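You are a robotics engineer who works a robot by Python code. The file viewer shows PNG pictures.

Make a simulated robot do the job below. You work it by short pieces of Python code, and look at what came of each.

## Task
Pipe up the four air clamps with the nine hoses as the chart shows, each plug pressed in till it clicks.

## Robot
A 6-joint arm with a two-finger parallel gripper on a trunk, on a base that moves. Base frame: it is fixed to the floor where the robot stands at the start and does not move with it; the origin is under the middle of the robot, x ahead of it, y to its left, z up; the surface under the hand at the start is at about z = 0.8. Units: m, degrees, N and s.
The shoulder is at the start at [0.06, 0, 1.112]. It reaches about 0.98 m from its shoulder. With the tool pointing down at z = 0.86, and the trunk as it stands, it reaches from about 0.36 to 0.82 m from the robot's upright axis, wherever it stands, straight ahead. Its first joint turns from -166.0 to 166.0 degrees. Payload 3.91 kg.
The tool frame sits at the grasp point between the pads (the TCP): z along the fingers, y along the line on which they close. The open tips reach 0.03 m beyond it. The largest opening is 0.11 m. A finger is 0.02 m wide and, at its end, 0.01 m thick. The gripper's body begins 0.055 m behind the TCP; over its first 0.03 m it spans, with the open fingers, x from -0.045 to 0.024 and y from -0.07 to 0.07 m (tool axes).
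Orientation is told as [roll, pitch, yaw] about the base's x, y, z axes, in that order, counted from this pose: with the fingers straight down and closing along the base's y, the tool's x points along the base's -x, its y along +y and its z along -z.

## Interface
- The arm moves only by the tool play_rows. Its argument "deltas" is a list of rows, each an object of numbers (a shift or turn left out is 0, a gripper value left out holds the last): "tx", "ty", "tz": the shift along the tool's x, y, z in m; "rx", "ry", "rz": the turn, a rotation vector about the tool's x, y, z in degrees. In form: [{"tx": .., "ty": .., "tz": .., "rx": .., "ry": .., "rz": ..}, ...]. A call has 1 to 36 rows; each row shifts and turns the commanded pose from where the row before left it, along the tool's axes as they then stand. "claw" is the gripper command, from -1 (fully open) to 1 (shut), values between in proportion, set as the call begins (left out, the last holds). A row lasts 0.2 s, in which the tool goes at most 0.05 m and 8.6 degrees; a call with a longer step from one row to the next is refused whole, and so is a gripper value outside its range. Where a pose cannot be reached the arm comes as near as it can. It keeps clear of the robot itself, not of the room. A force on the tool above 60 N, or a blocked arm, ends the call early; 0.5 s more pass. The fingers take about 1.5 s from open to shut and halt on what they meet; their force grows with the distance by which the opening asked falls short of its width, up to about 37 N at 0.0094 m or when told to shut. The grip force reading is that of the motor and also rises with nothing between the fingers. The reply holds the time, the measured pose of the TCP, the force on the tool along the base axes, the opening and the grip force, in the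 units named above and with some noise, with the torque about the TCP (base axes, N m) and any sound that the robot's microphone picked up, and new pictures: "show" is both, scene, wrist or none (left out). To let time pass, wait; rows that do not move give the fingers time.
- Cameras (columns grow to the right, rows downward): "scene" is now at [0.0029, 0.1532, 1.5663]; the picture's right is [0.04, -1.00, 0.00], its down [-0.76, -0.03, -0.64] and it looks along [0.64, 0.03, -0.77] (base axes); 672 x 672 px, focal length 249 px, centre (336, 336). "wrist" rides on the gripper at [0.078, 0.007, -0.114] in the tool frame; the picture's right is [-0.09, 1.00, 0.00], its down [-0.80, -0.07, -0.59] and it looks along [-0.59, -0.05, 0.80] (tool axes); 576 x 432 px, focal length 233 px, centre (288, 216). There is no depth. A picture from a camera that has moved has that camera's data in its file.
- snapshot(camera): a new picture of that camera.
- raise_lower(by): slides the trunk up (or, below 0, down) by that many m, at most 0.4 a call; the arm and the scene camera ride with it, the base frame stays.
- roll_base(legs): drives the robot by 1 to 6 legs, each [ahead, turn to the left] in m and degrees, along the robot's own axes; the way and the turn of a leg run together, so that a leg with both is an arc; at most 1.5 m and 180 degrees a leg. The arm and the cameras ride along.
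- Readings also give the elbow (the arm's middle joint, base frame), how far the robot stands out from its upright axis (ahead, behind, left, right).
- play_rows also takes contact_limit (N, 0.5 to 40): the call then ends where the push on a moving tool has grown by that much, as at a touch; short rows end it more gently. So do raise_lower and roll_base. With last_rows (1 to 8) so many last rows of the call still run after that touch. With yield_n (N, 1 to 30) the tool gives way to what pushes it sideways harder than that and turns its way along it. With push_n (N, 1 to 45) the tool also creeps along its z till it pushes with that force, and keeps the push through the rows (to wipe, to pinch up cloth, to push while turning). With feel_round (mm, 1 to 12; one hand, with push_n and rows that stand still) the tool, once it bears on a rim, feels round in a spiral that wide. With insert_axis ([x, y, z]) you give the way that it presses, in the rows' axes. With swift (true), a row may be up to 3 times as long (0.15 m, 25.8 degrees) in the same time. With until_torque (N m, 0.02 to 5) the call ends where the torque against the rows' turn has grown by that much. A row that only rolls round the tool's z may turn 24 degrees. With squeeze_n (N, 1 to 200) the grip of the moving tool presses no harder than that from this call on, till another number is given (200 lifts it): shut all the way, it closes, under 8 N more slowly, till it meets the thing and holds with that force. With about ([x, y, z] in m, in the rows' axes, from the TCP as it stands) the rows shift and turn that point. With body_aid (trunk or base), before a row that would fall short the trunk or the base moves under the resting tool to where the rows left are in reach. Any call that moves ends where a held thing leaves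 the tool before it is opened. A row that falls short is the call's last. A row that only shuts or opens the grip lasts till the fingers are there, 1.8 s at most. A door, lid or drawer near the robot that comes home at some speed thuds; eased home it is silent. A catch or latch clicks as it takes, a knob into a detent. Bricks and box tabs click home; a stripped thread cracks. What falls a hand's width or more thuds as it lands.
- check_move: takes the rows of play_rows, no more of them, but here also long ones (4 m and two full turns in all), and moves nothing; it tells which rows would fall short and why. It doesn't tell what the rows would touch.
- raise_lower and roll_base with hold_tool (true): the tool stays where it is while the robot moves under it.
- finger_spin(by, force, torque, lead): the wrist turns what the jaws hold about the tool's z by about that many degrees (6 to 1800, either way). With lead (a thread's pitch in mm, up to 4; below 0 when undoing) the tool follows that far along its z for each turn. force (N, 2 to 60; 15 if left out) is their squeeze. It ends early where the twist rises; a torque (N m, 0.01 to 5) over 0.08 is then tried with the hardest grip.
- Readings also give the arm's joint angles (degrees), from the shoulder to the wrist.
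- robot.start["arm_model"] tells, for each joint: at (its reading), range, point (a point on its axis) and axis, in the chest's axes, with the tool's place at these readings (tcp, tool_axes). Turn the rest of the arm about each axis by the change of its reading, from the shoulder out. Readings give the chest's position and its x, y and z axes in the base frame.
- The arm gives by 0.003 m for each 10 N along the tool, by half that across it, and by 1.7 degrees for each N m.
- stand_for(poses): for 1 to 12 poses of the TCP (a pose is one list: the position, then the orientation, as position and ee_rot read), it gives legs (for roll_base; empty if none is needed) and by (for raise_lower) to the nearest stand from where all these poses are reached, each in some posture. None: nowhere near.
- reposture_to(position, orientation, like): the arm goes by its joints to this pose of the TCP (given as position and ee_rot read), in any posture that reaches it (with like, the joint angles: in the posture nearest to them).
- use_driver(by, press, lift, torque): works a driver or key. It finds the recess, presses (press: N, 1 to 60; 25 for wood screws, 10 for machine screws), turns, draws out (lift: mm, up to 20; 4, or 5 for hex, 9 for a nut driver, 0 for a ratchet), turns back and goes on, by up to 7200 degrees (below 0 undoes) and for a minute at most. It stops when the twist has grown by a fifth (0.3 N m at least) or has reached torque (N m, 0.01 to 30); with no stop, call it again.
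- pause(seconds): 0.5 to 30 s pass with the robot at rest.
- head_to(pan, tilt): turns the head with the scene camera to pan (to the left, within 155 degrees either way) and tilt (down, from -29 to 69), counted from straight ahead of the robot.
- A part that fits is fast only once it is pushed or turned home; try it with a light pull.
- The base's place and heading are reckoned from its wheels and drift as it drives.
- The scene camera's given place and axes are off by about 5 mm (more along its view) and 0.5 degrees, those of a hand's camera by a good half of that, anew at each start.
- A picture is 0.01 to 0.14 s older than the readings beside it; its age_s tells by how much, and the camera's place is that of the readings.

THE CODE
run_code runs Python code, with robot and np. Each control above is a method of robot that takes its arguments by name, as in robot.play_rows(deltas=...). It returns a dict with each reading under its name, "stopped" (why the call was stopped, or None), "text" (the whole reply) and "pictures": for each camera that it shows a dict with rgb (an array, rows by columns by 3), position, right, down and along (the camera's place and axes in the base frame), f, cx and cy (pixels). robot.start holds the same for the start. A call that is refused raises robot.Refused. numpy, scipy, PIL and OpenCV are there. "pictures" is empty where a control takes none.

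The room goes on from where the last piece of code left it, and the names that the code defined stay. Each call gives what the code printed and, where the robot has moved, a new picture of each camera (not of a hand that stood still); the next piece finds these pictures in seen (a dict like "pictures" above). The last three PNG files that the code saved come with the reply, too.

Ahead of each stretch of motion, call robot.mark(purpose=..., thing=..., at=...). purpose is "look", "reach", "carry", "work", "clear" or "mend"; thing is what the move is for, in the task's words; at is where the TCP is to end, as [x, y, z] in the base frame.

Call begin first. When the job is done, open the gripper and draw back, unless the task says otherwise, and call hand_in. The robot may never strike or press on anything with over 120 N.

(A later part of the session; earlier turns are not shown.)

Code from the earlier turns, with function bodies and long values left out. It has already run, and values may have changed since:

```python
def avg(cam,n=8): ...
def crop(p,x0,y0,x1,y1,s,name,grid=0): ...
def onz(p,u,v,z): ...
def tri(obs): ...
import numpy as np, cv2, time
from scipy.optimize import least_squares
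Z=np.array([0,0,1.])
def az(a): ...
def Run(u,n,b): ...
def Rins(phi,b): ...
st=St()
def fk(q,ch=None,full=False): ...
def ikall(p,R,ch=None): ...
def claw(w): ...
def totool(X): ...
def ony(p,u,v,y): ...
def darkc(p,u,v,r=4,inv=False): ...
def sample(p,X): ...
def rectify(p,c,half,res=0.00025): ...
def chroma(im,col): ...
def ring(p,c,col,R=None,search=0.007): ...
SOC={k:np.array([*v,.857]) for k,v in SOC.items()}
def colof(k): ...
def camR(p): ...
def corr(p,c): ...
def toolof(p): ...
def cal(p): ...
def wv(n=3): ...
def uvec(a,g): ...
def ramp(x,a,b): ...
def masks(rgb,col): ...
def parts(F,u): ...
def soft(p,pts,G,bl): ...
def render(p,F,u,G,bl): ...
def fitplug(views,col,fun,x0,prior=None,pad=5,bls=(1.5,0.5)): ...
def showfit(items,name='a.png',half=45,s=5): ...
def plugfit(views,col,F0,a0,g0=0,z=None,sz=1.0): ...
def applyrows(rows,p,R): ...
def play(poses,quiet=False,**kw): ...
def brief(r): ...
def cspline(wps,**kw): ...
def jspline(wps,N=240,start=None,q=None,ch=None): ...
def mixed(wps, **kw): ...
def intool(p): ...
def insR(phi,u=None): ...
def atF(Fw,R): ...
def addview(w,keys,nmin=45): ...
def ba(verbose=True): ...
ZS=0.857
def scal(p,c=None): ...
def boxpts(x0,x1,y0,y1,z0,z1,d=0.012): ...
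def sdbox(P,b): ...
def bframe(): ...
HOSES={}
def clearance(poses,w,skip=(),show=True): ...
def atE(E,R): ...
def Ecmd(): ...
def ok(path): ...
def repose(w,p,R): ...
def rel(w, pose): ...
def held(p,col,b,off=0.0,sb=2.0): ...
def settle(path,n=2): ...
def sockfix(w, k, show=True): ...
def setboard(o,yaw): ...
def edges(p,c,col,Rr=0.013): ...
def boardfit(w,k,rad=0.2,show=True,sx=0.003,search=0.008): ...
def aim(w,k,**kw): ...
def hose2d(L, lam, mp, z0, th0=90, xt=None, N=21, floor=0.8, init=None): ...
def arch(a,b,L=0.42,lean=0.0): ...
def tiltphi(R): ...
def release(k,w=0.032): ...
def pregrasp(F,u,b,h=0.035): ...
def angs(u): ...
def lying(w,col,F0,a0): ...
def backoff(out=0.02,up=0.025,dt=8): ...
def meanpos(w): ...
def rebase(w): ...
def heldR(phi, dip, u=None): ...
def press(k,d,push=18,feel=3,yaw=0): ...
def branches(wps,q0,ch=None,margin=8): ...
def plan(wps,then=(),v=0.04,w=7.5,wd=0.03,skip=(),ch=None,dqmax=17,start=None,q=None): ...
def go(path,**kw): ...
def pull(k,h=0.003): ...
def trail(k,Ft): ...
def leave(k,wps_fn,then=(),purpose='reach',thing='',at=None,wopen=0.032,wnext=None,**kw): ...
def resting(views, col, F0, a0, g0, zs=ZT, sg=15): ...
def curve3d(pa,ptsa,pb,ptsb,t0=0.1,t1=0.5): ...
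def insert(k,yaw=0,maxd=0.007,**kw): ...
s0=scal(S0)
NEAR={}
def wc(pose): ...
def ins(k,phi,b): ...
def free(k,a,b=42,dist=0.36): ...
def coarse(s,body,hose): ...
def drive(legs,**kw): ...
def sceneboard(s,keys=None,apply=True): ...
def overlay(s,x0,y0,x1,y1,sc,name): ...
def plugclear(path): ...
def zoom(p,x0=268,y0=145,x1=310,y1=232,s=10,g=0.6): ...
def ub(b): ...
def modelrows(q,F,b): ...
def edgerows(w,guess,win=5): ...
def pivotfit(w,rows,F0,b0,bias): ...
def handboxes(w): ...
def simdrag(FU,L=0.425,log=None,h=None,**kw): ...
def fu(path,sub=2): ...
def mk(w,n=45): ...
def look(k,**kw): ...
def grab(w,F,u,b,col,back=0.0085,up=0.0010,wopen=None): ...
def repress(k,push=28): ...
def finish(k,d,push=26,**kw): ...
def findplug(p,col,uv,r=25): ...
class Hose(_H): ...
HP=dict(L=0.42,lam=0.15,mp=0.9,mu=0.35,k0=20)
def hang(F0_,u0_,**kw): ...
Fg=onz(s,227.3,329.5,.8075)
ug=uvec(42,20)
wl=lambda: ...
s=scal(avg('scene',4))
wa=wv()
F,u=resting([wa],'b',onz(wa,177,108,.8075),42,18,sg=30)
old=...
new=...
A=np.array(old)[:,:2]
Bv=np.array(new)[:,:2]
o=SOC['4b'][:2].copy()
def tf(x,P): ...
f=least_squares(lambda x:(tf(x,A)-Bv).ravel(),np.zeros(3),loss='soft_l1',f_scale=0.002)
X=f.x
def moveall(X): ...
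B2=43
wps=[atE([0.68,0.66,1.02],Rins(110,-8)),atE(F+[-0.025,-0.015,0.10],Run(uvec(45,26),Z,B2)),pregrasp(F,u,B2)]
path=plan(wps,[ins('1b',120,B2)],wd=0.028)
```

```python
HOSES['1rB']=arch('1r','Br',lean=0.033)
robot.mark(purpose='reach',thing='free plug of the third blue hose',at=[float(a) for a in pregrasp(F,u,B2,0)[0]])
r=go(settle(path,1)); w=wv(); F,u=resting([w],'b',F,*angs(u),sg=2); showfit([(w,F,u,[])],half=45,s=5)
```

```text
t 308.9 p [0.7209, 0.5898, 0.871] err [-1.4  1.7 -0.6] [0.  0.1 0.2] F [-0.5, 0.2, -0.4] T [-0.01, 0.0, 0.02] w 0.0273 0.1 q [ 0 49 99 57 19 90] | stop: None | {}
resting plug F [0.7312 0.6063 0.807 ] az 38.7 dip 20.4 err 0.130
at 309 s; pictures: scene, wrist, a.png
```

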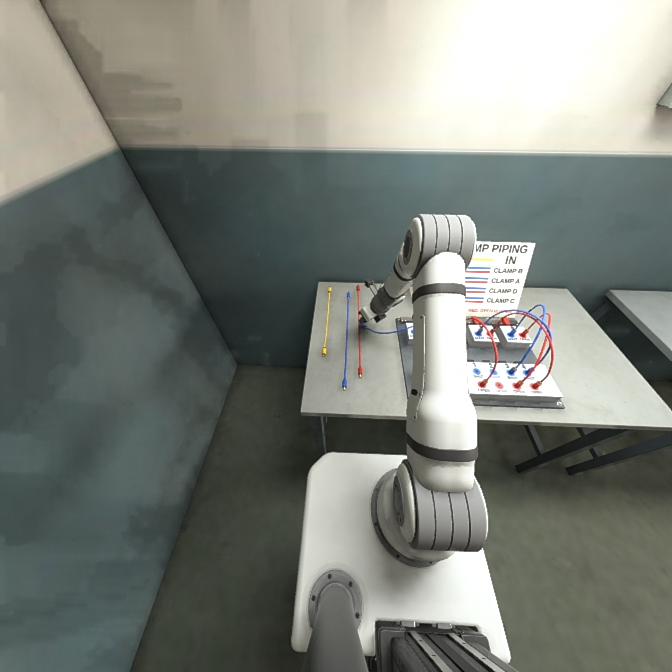

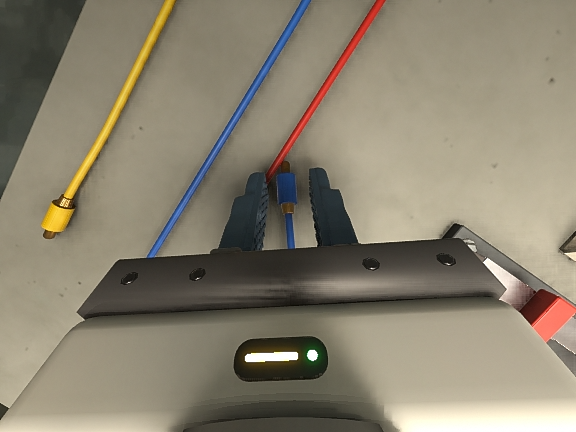

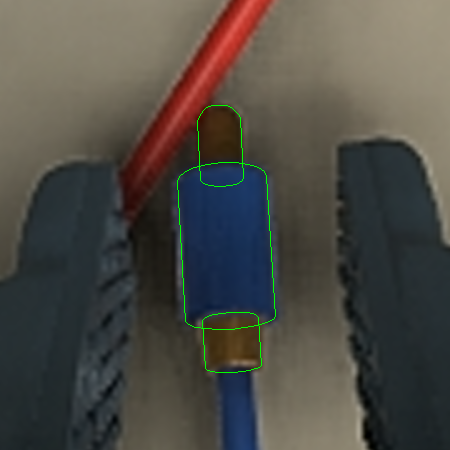

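```python
w=grab(w,F,u,B2,'b',back=0.0085,up=-0.0005,wopen=0.023)
HOSES.pop('BbF')
k='1b'; S=SOC[k]; p,R=st.cmd
for ph in(100,110,120): print(ph); clearance([atF(S,insR(ph)),ins(k,ph,B2+4)],0.03)
```

```text
down: F [-0.8, -0.6, -0.1] None E z 0.8101 of 0.8095
t 312.6 p [0.7179, 0.5889, 0.8345] err [ 1.6 -2.1 -1.9] [ 0.  -0.  -0.3] F [-0.9, 0.5, -0.6] T [-0.01, 0.0, 0.0] w 0.0145 36.8 q [ 0 52 99 66 17 80] | stop: None | {'mean force': [-0.05, -0.28, 0.08]}
held: ahead of tips 9.4 mm, x [ 1.4 -0.   0.1 -0.1] F [0.0068 0.0001 0.0365] err 0.138
rows [152.5 165.9 201.4 214.5] [(152.4, 0.7), (165.6, 0.48), (203.3, 0.37), (214.3, 0.45), (216.1, 0.74)]
100
clear(mm,part,thing,row of 2): [(1, 'f1', 'valve', 1), (1, 'f2', 'valve', 1), (7, 'g2', '1r', 0), (11, 'g2', '1rB', 0), (12, 'g1', 'valve', 1), (12, 'g2', 'valve', 1)]
110
clear(mm,part,thing,row of 2): [(1, 'f1', 'valve', 1), (1, 'f2', 'valve', 1), (5, 'g2', '1r', 0), (9, 'g2', '1rB', 0), (11, 'conn', '1rB', 0), (12, 'g1', 'valve', 1), (12, 'g2', 'valve', 1), (14, 'f2', '1r', 0)]
120
clear(mm,part,thing,row of 2): [(1, 'f1', 'valve', 1), (1, 'f2', 'valve', 1), (1, 'g2', '1r', 0), (5, 'conn', '1rB', 0), (5, 'g2', '1rB', 0), (9, 'body', '1rB', 0), (11, 'f2', '1r', 1), (12, 'g1', 'valve', 1), (12, 'g2', 'valve', 1)]
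at 313 s; pictures: scene, wrist, a.png
```

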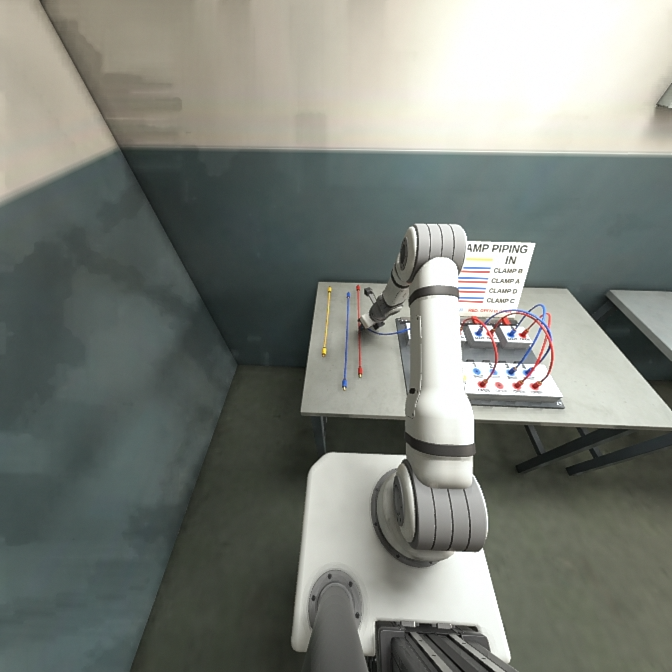

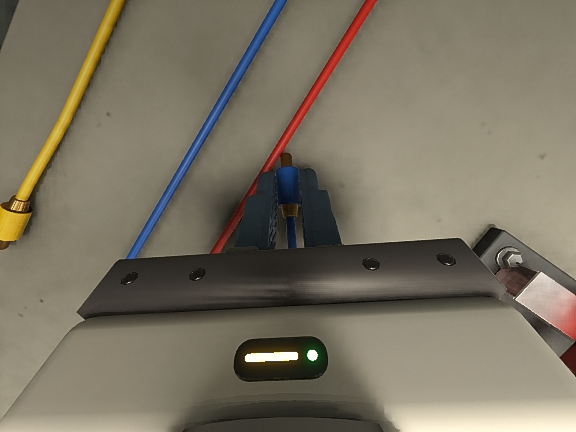

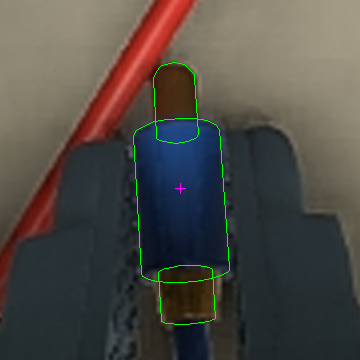

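```python
Ri=insR(114)
wps=[(p+[-0.003,-0.003,0.035],R),atF([0.655,0.53,0.94],heldR(62,42)),atF([0.545,0.38,0.965],heldR(100,70)),atF(S+[0.002,0.03,0.05],heldR(113,88)),atF(S+[0,0,0.022],Ri)]
path=plan(wps,[atF(S,Ri)],v=0.037,wd=0.015); plugclear(path)
robot.mark(purpose='carry',thing='blue hose plug to valve 1 SHUT',at=list(atF(S,Ri)[0]))
r=go(settle(path,1)); w,Sv,d=look(k,search=0.01); s=scal(avg('scene',3)); crop(s,400,290,540,410,6,'b.png',10)
```

```text
branch [[60, 19, 87], [7, 43, 111], [-40, 36, 105], [66, -32, -23], [53, -35, -14], [50, -37, -10]]
joint min [ -0.  20.  99. -39. -35. -23.] max [ 26.  52. 137.  67.  43. 111.] end [ 24.  36. 133.  53. -35. -14.]
clear(mm,part,thing,row of 26): [(1, 'conn', '1rB', 25), (10, 'body', '1rB', 25), (11, 'g2', '1r', 25), (11, 'g2', '1rB', 25), (15, 'f1', 'table', 0), (15, 'f2', 'table', 0)]
26 rows, max dq [ 5.  4.  4. 17.  9. 19.] ik err 0.0001 end q [ 24.  36. 133.  53. -35. -14.]
3bD 0.110; 3rD 0.121; 4rC 0.172; 4bC 0.165; 1rB 0.049; 
Traceback (most recent call last):
  File "code103", line 5, in <module>
    r=go(settle(path,1)); w,Sv,d=look(k,search=0.01); s=scal(avg('scene',3)); crop(s,400,290,540,410,6,'b.png',10)
AssertionError: would fall short: row 20 (row 20: the arm can't take that pose from this posture; short by 0.012 m and 6.0 degrees; another posture of the arm reaches the last pose; with body_aid the robot looks for a place from which the rows are in reach)
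at 313 s; pictures: scene, wrist
```

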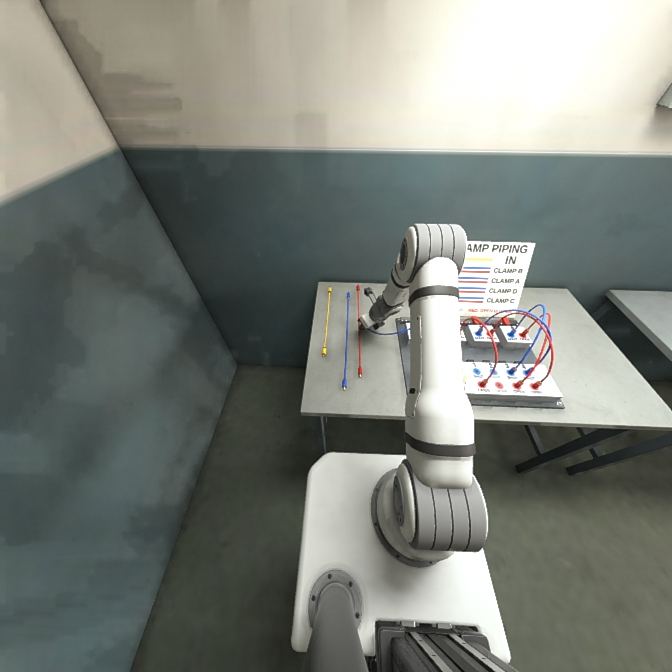

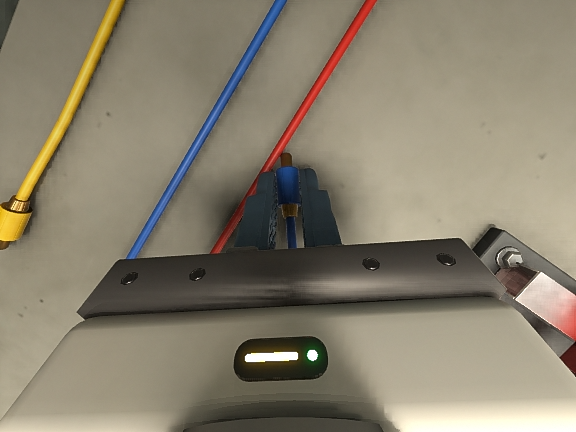

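```python
def jway(Fw,qw,pt=None):
    pt=st.hF if pt is None else pt; q=np.r_[st.q[:3],qw]
    def res(x): p,R=fk(np.r_[x,qw]); return p+R@pt-Fw
    q[:3]=least_squares(res,q[:3]).x; p,R=fk(q); print('  jway q',np.round(q),'plug az,dip',np.round(angs(R@st.hu)),'hand',np.round(tiltphi(R))); return (p,R)
wps=[(p+[-0.003,-0.003,0.035],R),jway(np.array([0.66,0.53,0.93]),[60,12,62]),jway(np.array([0.555,0.385,0.965]),[60,-10,20]),atF(S+[0.002,0.03,0.05],heldR(113,88)),atF(S+[0,0,0.022],Ri)]
path=plan(wps,[atF(S,Ri)],v=0.037,wd=0.015); plugclear(path)
```

```text
jway q [  5.  30. 118.  60.  12.  62.] plug az,dip [46. 24.] hand [  27. -161.]
  jway q [ 14.  17. 136.  60. -10.  20.] plug az,dip [46. 50.] hand [ 33. 151.]
branch [[60, 19, 87], [60, 12, 62], [60, -10, 20], [66, -32, -23], [53, -35, -14], [50, -37, -10]]
joint min [ -0.  17.  99.  53. -35. -23.] max [ 24.  52. 137.  67.  19.  87.] end [ 24.  36. 133.  53. -35. -14.]
clear(mm,part,thing,row of 20): [(1, 'conn', '1rB', 19), (10, 'body', '1rB', 19), (11, 'g2', '1r', 19), (11, 'g2', '1rB', 19), (15, 'f1', 'table', 0), (15, 'f2', 'table', 0)]
20 rows, max dq [2. 5. 5. 8. 4. 8.] ik err 0.0000 end q [ 24.  36. 133.  53. -35. -14.]
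3bD 0.110; 3rD 0.121; 4rC 0.172; 4bC 0.165; 1rB 0.049;
at 313 s; pictures: none, as the robot has not moved
```

```python
def jway2(Fw,udes,qw0,wq=(0.6,0.15,0.3)):
    def res(x): p,R=fk(x); return np.r_[(p+R@st.hF-Fw)*1e4,np.degrees(R@st.hu-udes),(x[3:]-qw0)*np.array(wq)]
    q=least_squares(res,np.r_[st.q[:3],qw0]).x; p,R=fk(q); print('  q',np.round(q),'plug az,dip',np.round(angs(R@st.hu)),'hand',np.round(tiltphi(R))); return (p,R)
wps=[(p+[-0.003,-0.003,0.035],R),jway2(np.array([0.665,0.54,0.93]),uvec(62,35),np.array([55,10,70]),(1.0,1.0,0.3)),jway2(np.array([0.555,0.39,0.965]),uvec(95,68),np.array([62,-12,10]),(0.5,0.4,0.3)),atF(S+[0.002,0.03,0.05],heldR(113,88)),atF(S+[0,0,0.022],Ri)]
path=plan(wps,[atF(S,Ri)],v=0.037,wd=0.015); plugclear(path); print(np.round([angs(u_) for F_,u_ in fu(path,1)]).astype(int).tolist())
```

```text
q [  3.  30. 118.  53.   9.  48.] plug az,dip [60. 31.] hand [  27. -166.]
  q [ 15.  17. 135.  54.  -7. -14.] plug az,dip [83. 68.] hand [ 32. 156.]
branch [[60, 19, 87], [53, 9, 48], [54, -7, -14], [66, -32, -23], [53, -35, -14], [50, -37, -10]]
joint min [ -0.  17.  99.  53. -35. -23.] max [ 24.  52. 137.  67.  19.  87.] end [ 24.  36. 133.  53. -35. -14.]
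clear(mm,part,thing,row of 22): [(1, 'conn', '1rB', 21), (10, 'body', '1rB', 21), (11, 'g2', '1r', 21), (11, 'g2', '1rB', 21), (15, 'f1', 'table', 0), (15, 'f2', 'table', 0)]
22 rows, max dq [ 3.  5.  3.  8.  7. 14.] ik err 0.0000 end q [ 24.  36. 133.  53. -35. -14.]
3bD 0.110; 3rD 0.121; 4rC 0.172; 4bC 0.165; 1rB 0.049; 
[[39, 20], [39, 20], [42, 21], [46, 22], [49, 23], [53, 25], [56, 28], [60, 31], [63, 34], [66, 38], [70, 42], [73, 46], [76, 51], [79, 57], [82, 63], [82, 69], [79, 74], [76, 80], [80, 85], [124, 88], [166, 89], [159, 90]]
at 313 s; pictures: none, as the robot has not moved
```

```python
robot.mark(purpose='carry',thing='blue hose plug to valve 1 SHUT',at=list(atF(S,Ri)[0]))
r=go(settle(path,1)); w,Sv,d=look(k,search=0.01); s=scal(avg('scene',3)); crop(s,400,290,540,410,6,'b.png',10)
```

```text
t 317.9 p [0.4962, 0.2451, 0.9108] err [ 0.  -0.9  0.5] [-0.   0.1 -0.2] F [-0.2, 0.6, -0.9] T [0.02, -0.01, 0.02] w 0.0145 37.1 q [ 24  36 132  54 -35 -14] | stop: None | {}
rows model [152.5 165.9 201.4 214.5] seen [152.5, 166.1, 201.6, 214.9] all [(152.5, 1.36), (166.1, 0.49), (201.6, 1.41), (203.6, 1.24), (214.9, 1.51), (216.9, 1.81), (218.8, 0.43)]
rings {'2r': 32, '1b': 70, '2b': 31, 'IN': 54} shift mm [-4.2  0.8  0.9] rot [-3.4 -0.  -7.5] bias 0.07 med 0.09 px
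 tip to hole mm [ -1.4   2.4 -11. ] axis [-0.0004 -0.0008 -1.    ]
at 318 s; pictures: scene, wrist, a.png, b.png
```

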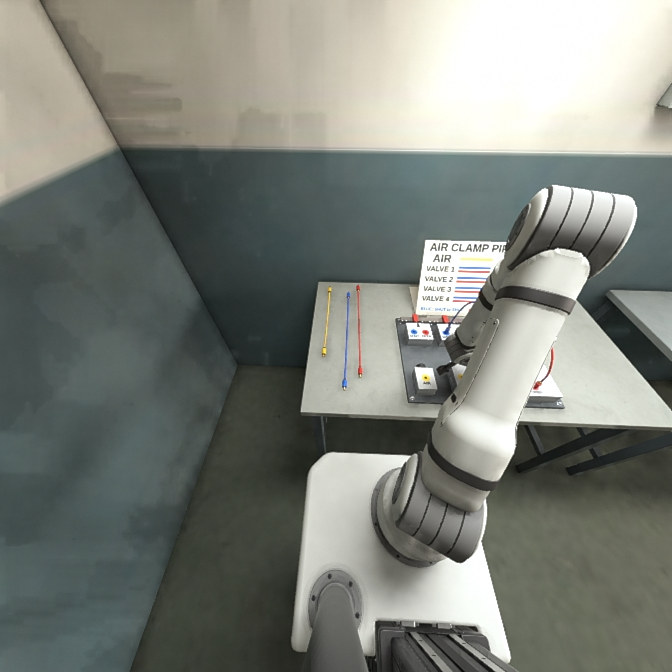

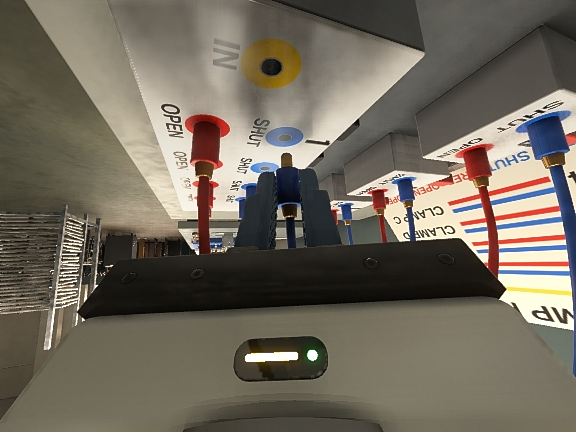

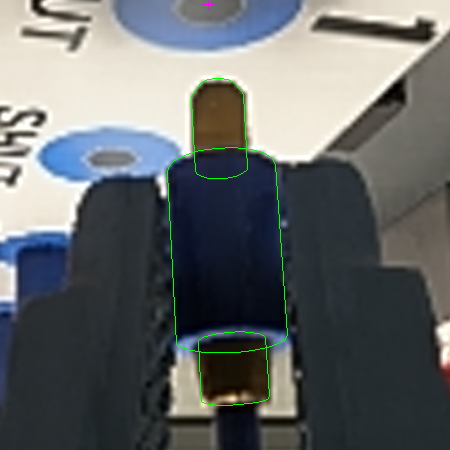

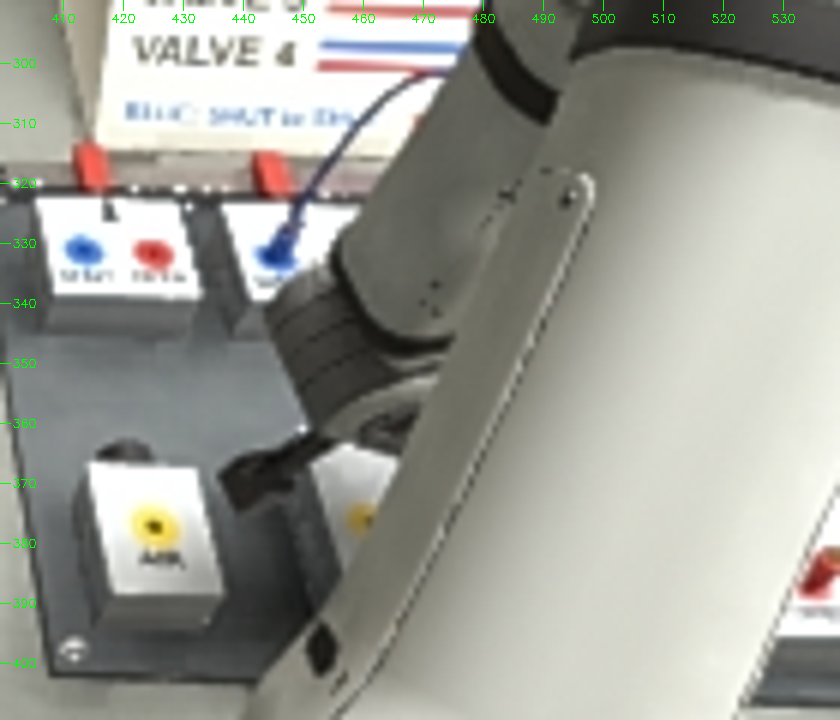

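```python
r=finish(k,d); s=scal(avg('scene',3))
for k_,a in[('Ab',(413.3,331)),('Ar',(425,331.6)),('AIR',(425,377))]: print(k_,onz(s,*a,ZS)-SOC[k_])
```

```text
press: t 323.2 heard snap went [-0.0007, 0.0012, -0.009] F [-3.2, 2.2, 4.3] q [ 23.  41. 133.  48. -42.  -6.] | stopped in row 10: it sank and bears again, or is held from two sides; the commanded pose is now the measured one
 turned [-3.2 -1.6 -0.1] F over face mm [-1.5 -0.5 -0.5]
pull: rose 0.2 mm F [-1.88, 1.74, -5.47] None None
Ab [ 0.0001 -0.0012  0.    ]
Ar [-0.0012 -0.0011  0.    ]
AIR [-0.0011 -0.      0.    ]
at 324 s; pictures: scene, wrist
```

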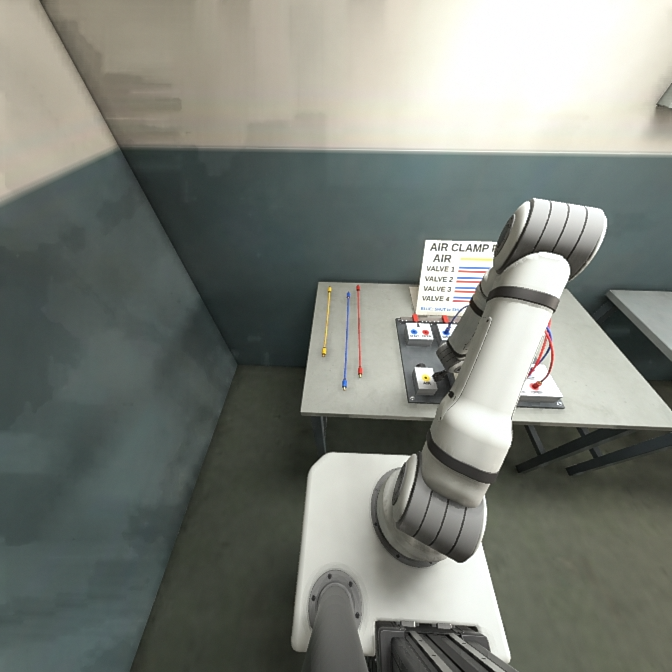

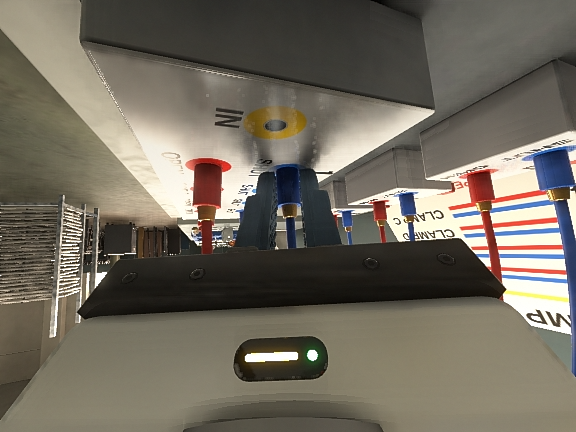

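```python
HOSES['1bB']=arch('1b','Bb',lean=0.03)
Fg,ug=NEAR['B1']; B=37
wl=lambda:[backoff(0.025,0.022,5),jway(np.array([0.47,0.38,0.95]),[45,-12,-12],np.array([0,0,.03])),jway(np.array([0.46,0.55,0.94]),[25,35,0],np.array([0,0,.03])),atE(Fg+[0.015,-0.01,0.08],Run(uvec(180,10),Z,B)),pregrasp(Fg,ug,B)]
r=leave('1b',wl,[pregrasp(Fg,ug,B,0)],thing='near plug of the last blue hose',at=pregrasp(Fg,ug,B,0)[0],wopen=0.028,wnext=0.032)
w=wv(); F,u=lying(w,'b',Fg,180); showfit([(w,F,u,[])],half=35,s=4); s=scal(avg('scene',3)); overlay(s,430,285,570,410,6,'b.png')
```

```text
jway q [ 17.  14. 147.  45. -12. -12.] plug az,dip [103.  73.] hand [ 29. 146.]
  jway q [  6.  20. 132.  25.  35.   0.] plug az,dip [144.  37.] hand [ 15. -79.]
branch [[55, -35, -13], [45, -12, -12], [25, 35, 0], [10, 73, 8], [12, 80, 7], [12, 78, 7]]
joint min [-14.  12.  95.  10. -42. -13.] max [ 23.  58. 147.  55.  80.   8.] end [-14.  58.  95.  12.  80.   7.]
clear(mm,part,thing,row of 21): [(2, 'g2', '1r', 0), (4, 'f1', '1b', 0), (7, 'g2', '1rB', 0), (9, 'f2', '1b', 0), (10, 'f1', '1bB', 0), (11, 'f1', 'valve', 0), (11, 'f2', '1r', 0), (11, 'f2', 'valve', 0), (11, 'g1', '1b', 0), (12, 'conn', '1rB', 0)]
21 rows, max dq [3. 7. 5. 3. 8. 3.] ik err 0.0000 end q [-14.  58.  95.  12.  80.   7.]
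t 329.6 p [0.4771, 0.6682, 0.857] err [ 2.7  0.1 -3.6] [-0.3 -0.1  0.2] F [-1.0, 0.6, 0.2] T [-0.01, 0.01, -0.01] w 0.0316 0.0 q [-14  58  94  12  80   7] | stop: None | {}
lying plug F [0.4476 0.6649 0.8075] az 179.6 err 0.136
at 330 s; pictures: scene, wrist, a.png, b.png
```

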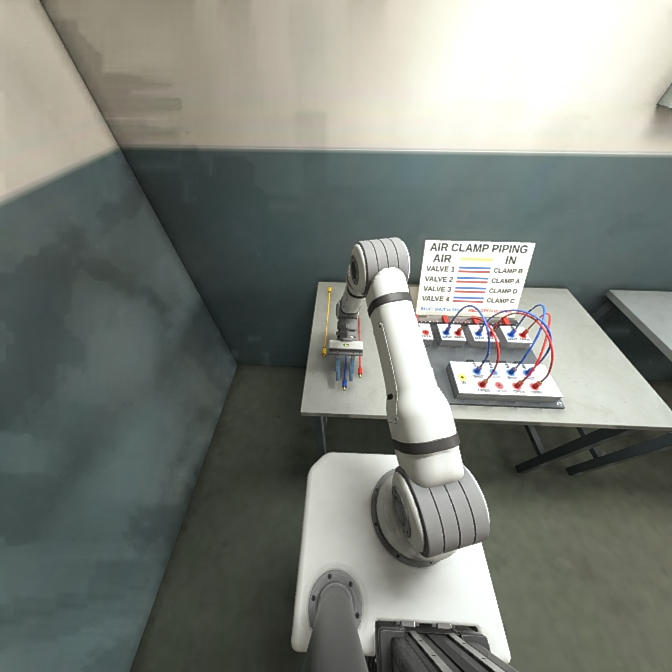

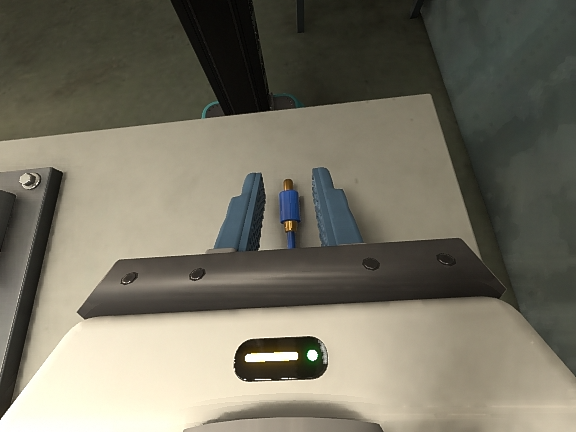

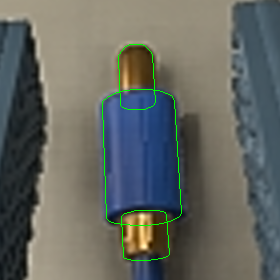

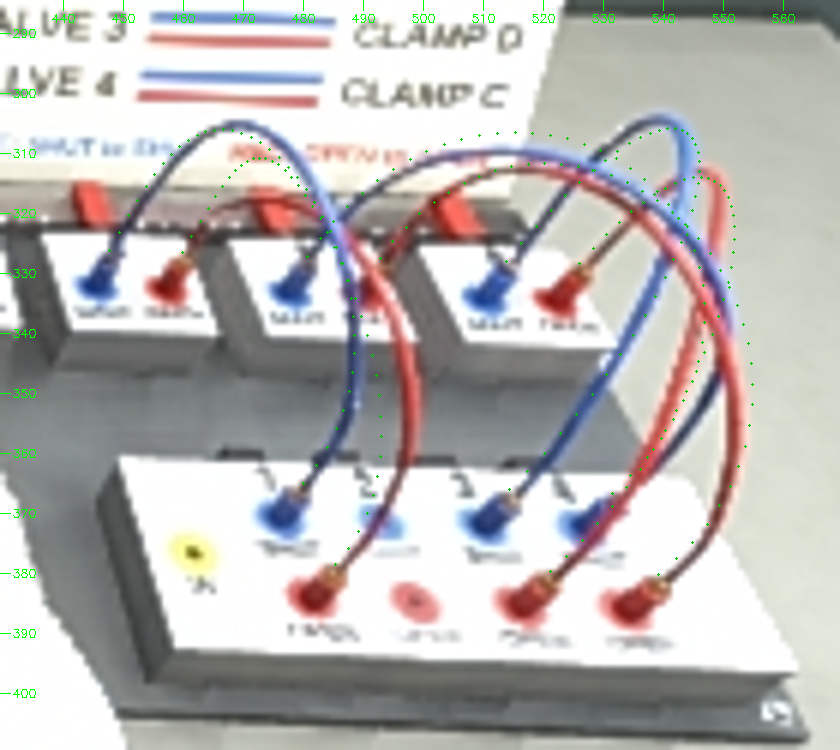

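```python
w=grab(w,F,u,B,'b',back=0.0075)
k='Ab'; S=SOC[k]; Ri=insR(-36); p,R=st.cmd
wps=[(p+[-0.002,0.0,0.035],R),atF([0.42,0.655,0.96],heldR(184,40)),atF([0.47,0.575,1.01],heldR(210,60)),atF([0.59,0.50,0.985],heldR(265,78)),atF([0.668,0.435,0.93],heldR(315,88)),atF(S+[0,0,0.022],Ri)]
path=plan(wps,[atF(S,Ri)],wd=0.015); plugclear(path)
h=simdrag(fu([st.cmd]+path+[atF(S,Ri)]),log=10,**HP)
```

```text
down: F [-0.6, 0.2, -0.3] None E z 0.8093 of 0.8085
t 332.8 p [0.4787, 0.6675, 0.8271] err [0.3 1.4 0.5] [-0.  -0.2  0.2] F [-0.1, 0.3, 1.6] T [-0.06, -0.02, -0.02] w 0.0147 36.6 q [-14  62  92  12  78   7] | stop: None | {'mean force': [0.0, -0.09, 0.25]}
held: ahead of tips 7.9 mm, x [-0.1  0.  -0.   0. ] F [ 0.004  -0.      0.0369] err 0.147
rows [156.7 168.4 202.5 215.7] [(156.5, 0.76), (168.1, 0.42), (202.9, 0.99), (205.2, 1.47), (208.4, 0.43), (216.3, 0.75), (217.8, 0.51)]
branch [[12, 80, 7], [5, 47, 12], [5, 35, -28], [32, 52, -121], [16, 90, -155], [12, 94, -163], [12, 92, -163]]
joint min [ -19.    6.   55.    5.   35. -163.] max [ 17.  67. 133.  32.  94.  12.] end [  17.   67.   55.   12.   94. -163.]
clear(mm,part,thing,row of 30): [(12, 'f1', 'table', 0), (12, 'f2', 'table', 0)]
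30 rows, max dq [ 3.  8.  7.  5.  6. 13.] ik err 0.0000 end q [  17.   67.   55.   12.   94. -163.]
3bD 0.336; 3rD 0.364; 4rC 0.284; 4bC 0.240; 1rB 0.163; 1bB 0.120; 
0 held [0.45 0.67 0.81] free [0.93  0.663 0.806] [-0. -1.] top 0.81
10 held [0.43 0.66 0.92] free [0.878 0.664 0.805] [-1.  5.] top 0.94
20 held [0.44 0.62 0.99] free [0.808 0.662 0.807] [ 5. 30.] top 1.05
30 held [0.5  0.54 1.01] free [0.798 0.662 0.808] [ 1. 38.] top 1.07
40 held [0.58 0.5  0.99] free [0.799 0.663 0.809] [-4. 42.] top 1.07
50 held [0.65 0.46 0.96] free [0.799 0.662 0.808] [ 4. 37.] top 1.05
60 held [0.67 0.41 0.88] free [0.798 0.661 0.806] [15. 23.] top 0.99
62 held [0.67 0.41 0.86] free [0.798 0.662 0.806] [14. 19.] top 0.97
at 333 s; pictures: scene, wrist, a.png
```

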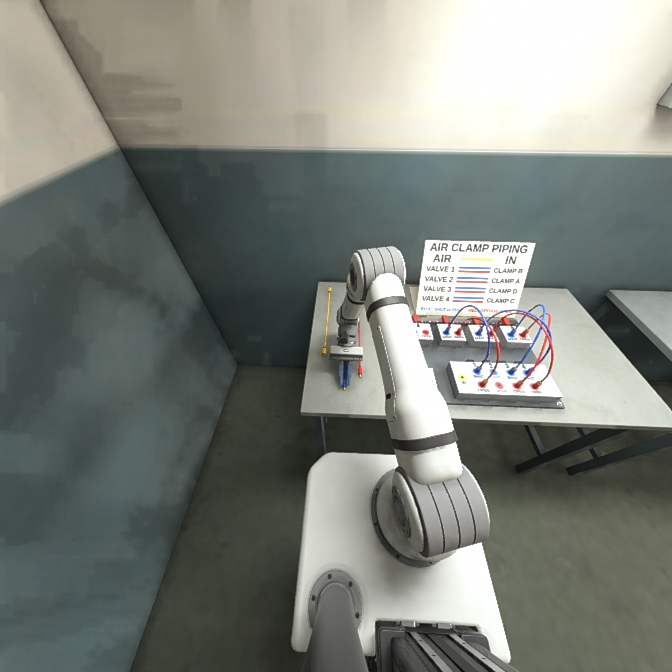

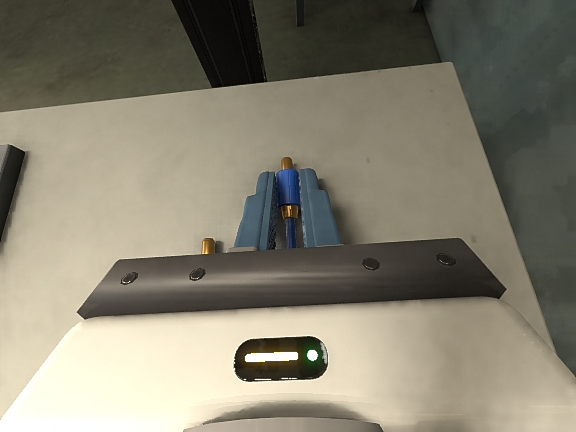

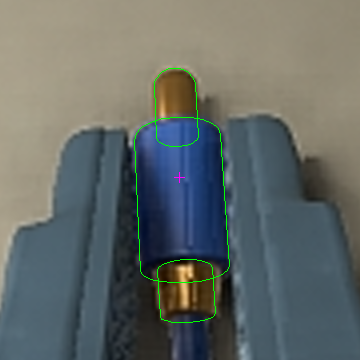

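```python
wps[2]=atF([0.455,0.53,1.015],heldR(215,60)); wps[3]=atF([0.585,0.48,0.985],heldR(268,78))
path=plan(wps,[atF(S,Ri)],wd=0.015)
robot.mark(purpose='carry',thing='blue hose plug to clamp A SHUT',at=list(atF(S,Ri)[0]))
r=go(settle(path,1)); w,Sv,d=look(k,search=0.01)
```

```text
branch [[12, 80, 7], [5, 47, 12], [7, 36, -42], [30, 55, -124], [16, 90, -155], [12, 94, -163], [12, 92, -163]]
joint min [ -19.    4.   55.    5.   36. -163.] max [ 18.  67. 135.  30.  94.  12.] end [  17.   67.   55.   12.   94. -163.]
clear(mm,part,thing,row of 30): [(12, 'cam', '1bB', 22), (12, 'f1', 'table', 0), (12, 'f2', 'table', 0)]
30 rows, max dq [ 5.  8.  7.  4.  6. 12.] ik err 0.0000 end q [  17.   67.   55.   12.   94. -163.]
t 339.2 p [0.6827, 0.4001, 0.9106] err [-2.1 -0.5 -0.3] [-0.1 -0.4  0.1] F [-0.5, -0.2, -0.2] T [-0.04, -0.03, 0.03] w 0.0147 37.3 q [  17   66   56   12   93 -163] | stop: None | {}
rows model [156.7 168.4 202.5 215.7] seen [156.5, 168.4, 202.7, 216.2] all [(154.5, 0.7), (156.5, 1.2), (168.4, 0.45), (202.7, 1.12), (204.7, 0.87), (216.2, 1.31), (217.9, 1.2)]
rings {'Ab': 72, 'Ar': 72} shift mm [-0.6  2.2  1. ] rot [ 2.5 -3.9 -8.7] bias 0.06 med 0.08 px
 tip to hole mm [ -0.3   0.2 -10.9] axis [ 0.0047 -0.0008 -1.    ]
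at 340 s; pictures: scene, wrist, a.png
```

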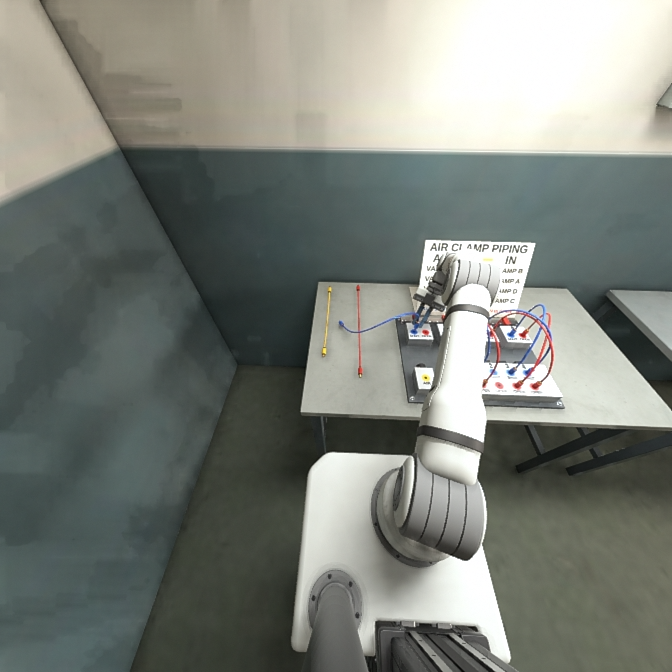

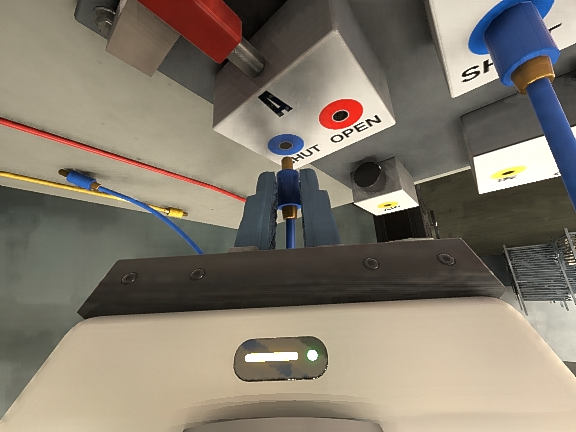

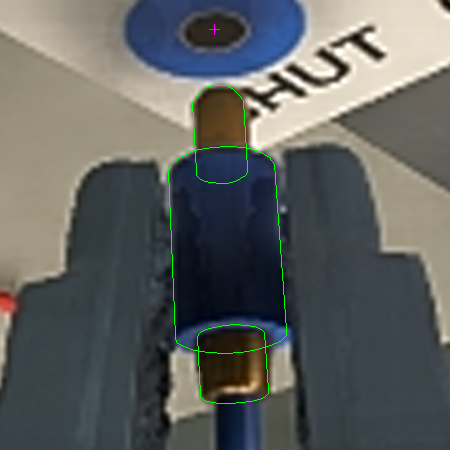

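```python
r=finish(k,d); s=scal(avg('scene',4)); w=wv(); crop(s,320,305,380,345,12,'b.png',5)
a=findplug(s,'b',(339,323),10); b=findplug(w,'b',(70,185),40); C,e=tri([(s,*a),(w,*b)]); print(a,b,C,e,onz(s,*a,0.811))
F,u=resting([w],'b',onz(s,*a,0.811)+0.011*az(40),40,20,sg=10); showfit([(w,F,u,[]),(s,F,u,[])],half=30,s=5)
```

```text
press: t 345.4 heard snap went [0.0012, -0.0011, -0.0092] F [-4.3, 0.6, 2.7] q [  17.   71.   50.   13.   96. -163.] | stopped in row 10: it sank and bears again, or is held from two sides; the commanded pose is now the measured one
 turned [1.9 2.3 0. ] F over face mm [-1.4  0.6 -1.3]
pull: rose 0.1 mm F [-3.14, -0.07, -3.84] None None
(np.float64(330.98457496913477), np.float64(322.1843228960141)) (np.float64(63.41230997725043), np.float64(198.3608391407198)) [0.7438 0.7294 0.8125] [0.0028, 0.0028] [0.7416 0.7287 0.811 ]
resting plug F [0.7564 0.7482 0.8074] az 1.2 dip 9.6 err 0.232
at 347 s; pictures: scene, wrist, b.png, a.png
```

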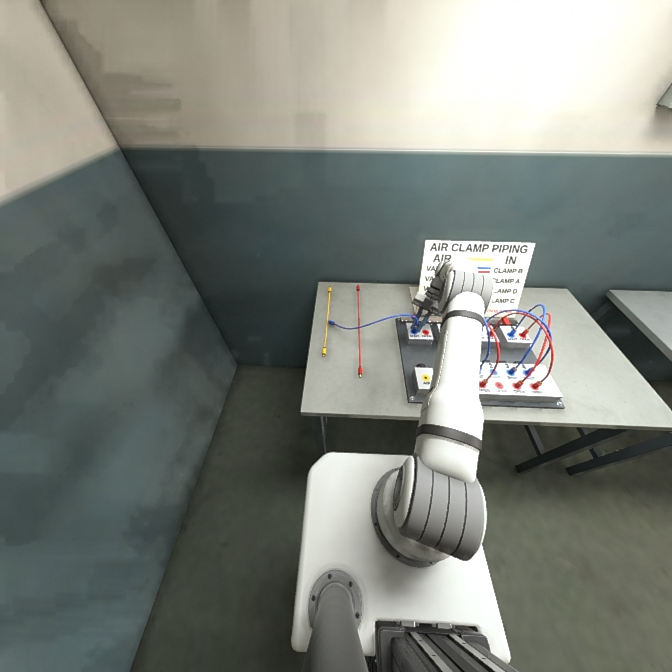

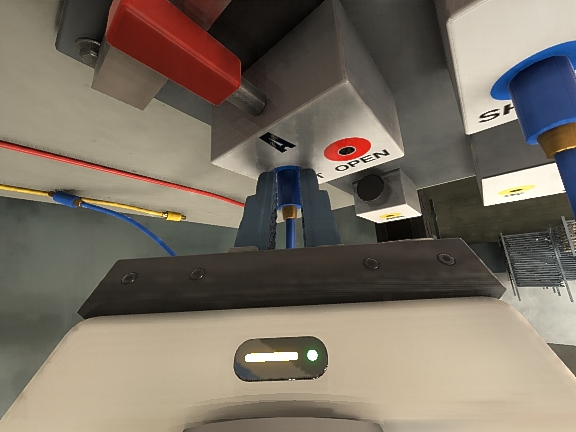

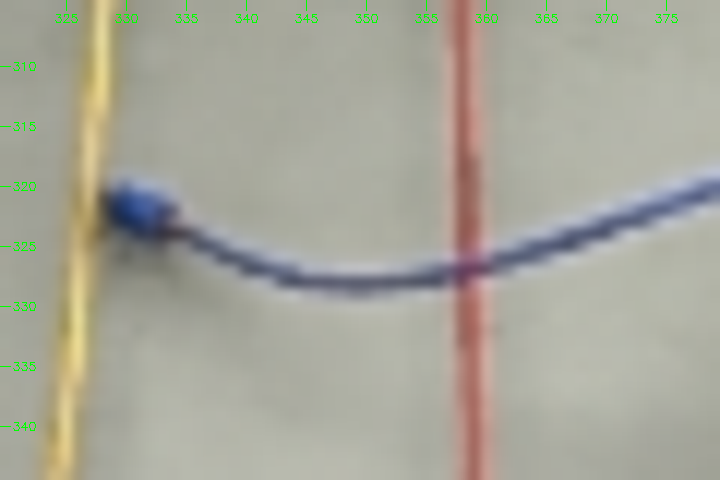

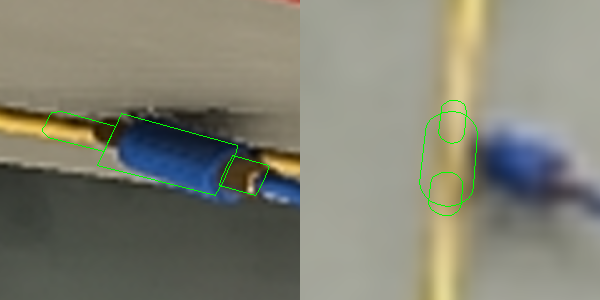

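```python
ug=uvec(48,20); Fg=np.array([0.751,0.738,0.807]); B2=42; HOSES['AbF']=trail('Ab',Fg)
wl=lambda:[backoff(0.02,0.028,10),atE([0.70,0.42,1.0],Rins(-65,10)),atE([0.68,0.58,1.01],Rins(165,-4)),atE(Fg+[-0.02,-0.022,0.085],Run(uvec(55,25),Z,B2))]
r=leave('Ab',wl,[pregrasp(Fg,ug,B2,0),ins('2b',185,B2)],thing='free plug of the last blue hose',at=pregrasp(Fg,ug,B2,0)[0],wopen=0.028)
def masks(rgb,col):
    im=rgb.astype(np.float32); r,g,b=im[...,0],im[...,1],im[...,2]; s=r+g+b+30
    br=ramp((g-b)/s,0.06,0.15)*(1-ramp((r-g)/s,0.22,0.32))
    if col!='y' and NOY: br=br*(1-cv2.dilate(ramp(g,105,135)*br,np.ones((3,3))))
    if col=='b': return ramp((b-g)/s,0.05,0.17),br
    if col=='r': return ramp((r-g)/s,0.14,0.34),br
    return br,br*0
NOY=True
wa=wv(); F,u=resting([wa],'b',Fg,48,20,sg=4); showfit([(wa,F,u,[])],half=30,s=6)
```

```text
branch [[10, 88, -163], [9, 67, -132], [2, 62, 19], [33, 29, 109], [57, 19, 92], [100, 36, -154]]
joint min [ -10.   37.   50.    2.   29. -163.] max [ 17.  71.  90.  33.  96. 109.] end [-10.  47.  90.  33.  29. 109.]
clear(mm,part,thing,row of 41): [(6, 'f2', 'Ab', 0), (7, 'f1', 'A', 0), (7, 'f1', 'Ab', 0), (7, 'f2', 'A', 0), (8, 'g2', 'Ab', 0), (9, 'g1', 'Ab', 0), (11, 'f2', 'AbF', 0), (12, 'g2', 'AbF', 0), (13, 'f1', 'AbF', 0), (14, 'g1', 'AbF', 0)]
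41 rows, max dq [1. 7. 7. 3. 7. 9.] ik err 0.0000 end q [-10.  47.  90.  33.  29. 109.]
t 356.6 p [0.7262, 0.7065, 0.9188] err [ 1.9  0.1 -0.8] [-0.1 -0.2  0.1] F [0.6, 0.4, 0.4] T [-0.02, -0.01, 0.02] w 0.0287 0.0 q [-11  47  90  33  29 109] | stop: None | {}
resting plug F [0.7468 0.7411 0.8075] az 44.4 dip 5.0 err 0.226
at 357 s; pictures: scene, wrist, a.png
```

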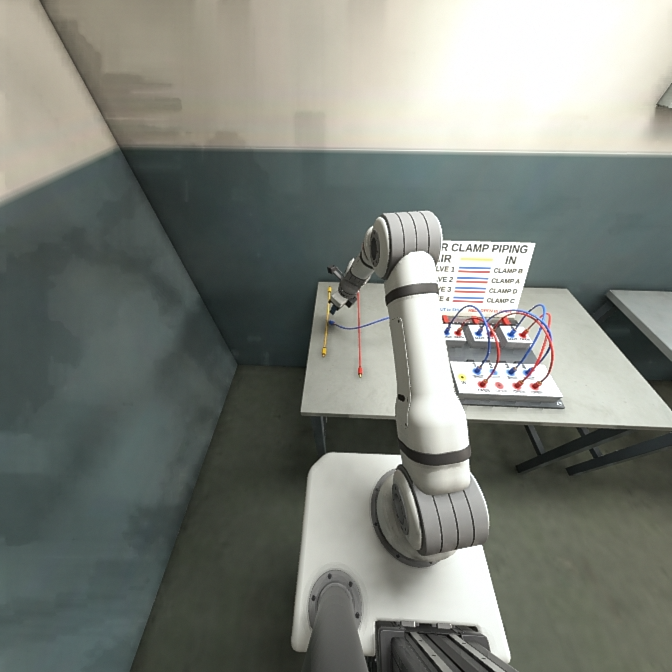

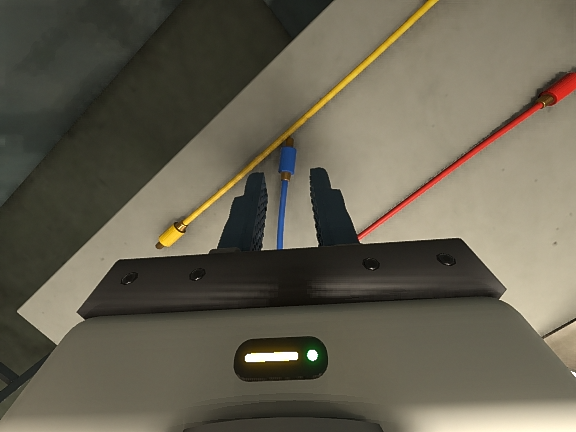

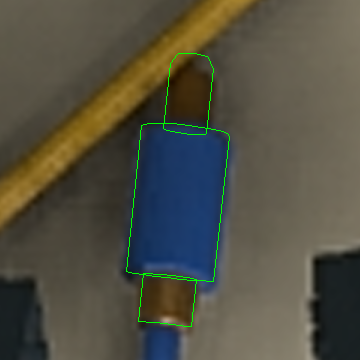

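```python
_render=render; BODYONLY=False
def render(p,F,u,G,bl):
    a,b=_render(p,F,u,G,bl); return (a,b*0) if BODYONLY else (a,b)
_masks=masks
def masks(rgb,col):
    a,b=_masks(rgb,col); return (a,b*0) if BODYONLY else (a,b)
NOY=False; BODYONLY=True
Fs,us=resting([w],'b',Fg,45,20,sg=20)
F,u=resting([wa],'b',Fg,45,20,sg=0.5)
path=plan([pregrasp(F,u,B2)],wd=0.028); r=go(settle(path,1),quiet=True); w=wv(); F,u=resting([w],'b',F,*angs(u),sg=0.5); showfit([(w,F,u,[])],half=40,s=5)
```

```text
resting plug F [0.7541 0.7492 0.8073] az 4.3 dip 11.7 err 0.140
resting plug F [0.7459 0.7396 0.807 ] az 43.8 dip 20.0 err 0.074
branch [[52, 18, 102]]
joint min [-12.  47.  90.  33.  18. 102.] max [-10.  52.  93.  52.  29. 109.] end [-12.  52.  93.  52.  18. 102.]
clear(mm,part,thing,row of 4): [(13, 'f1', 'AbF', 3)]
4 rows, max dq [1. 2. 1. 7. 4. 3.] ik err 0.0000 end q [-12.  52.  93.  52.  18. 102.]
resting plug F [0.7447 0.738  0.807 ] az 44.2 dip 20.0 err 0.087
at 358 s; pictures: scene, wrist, a.png
```

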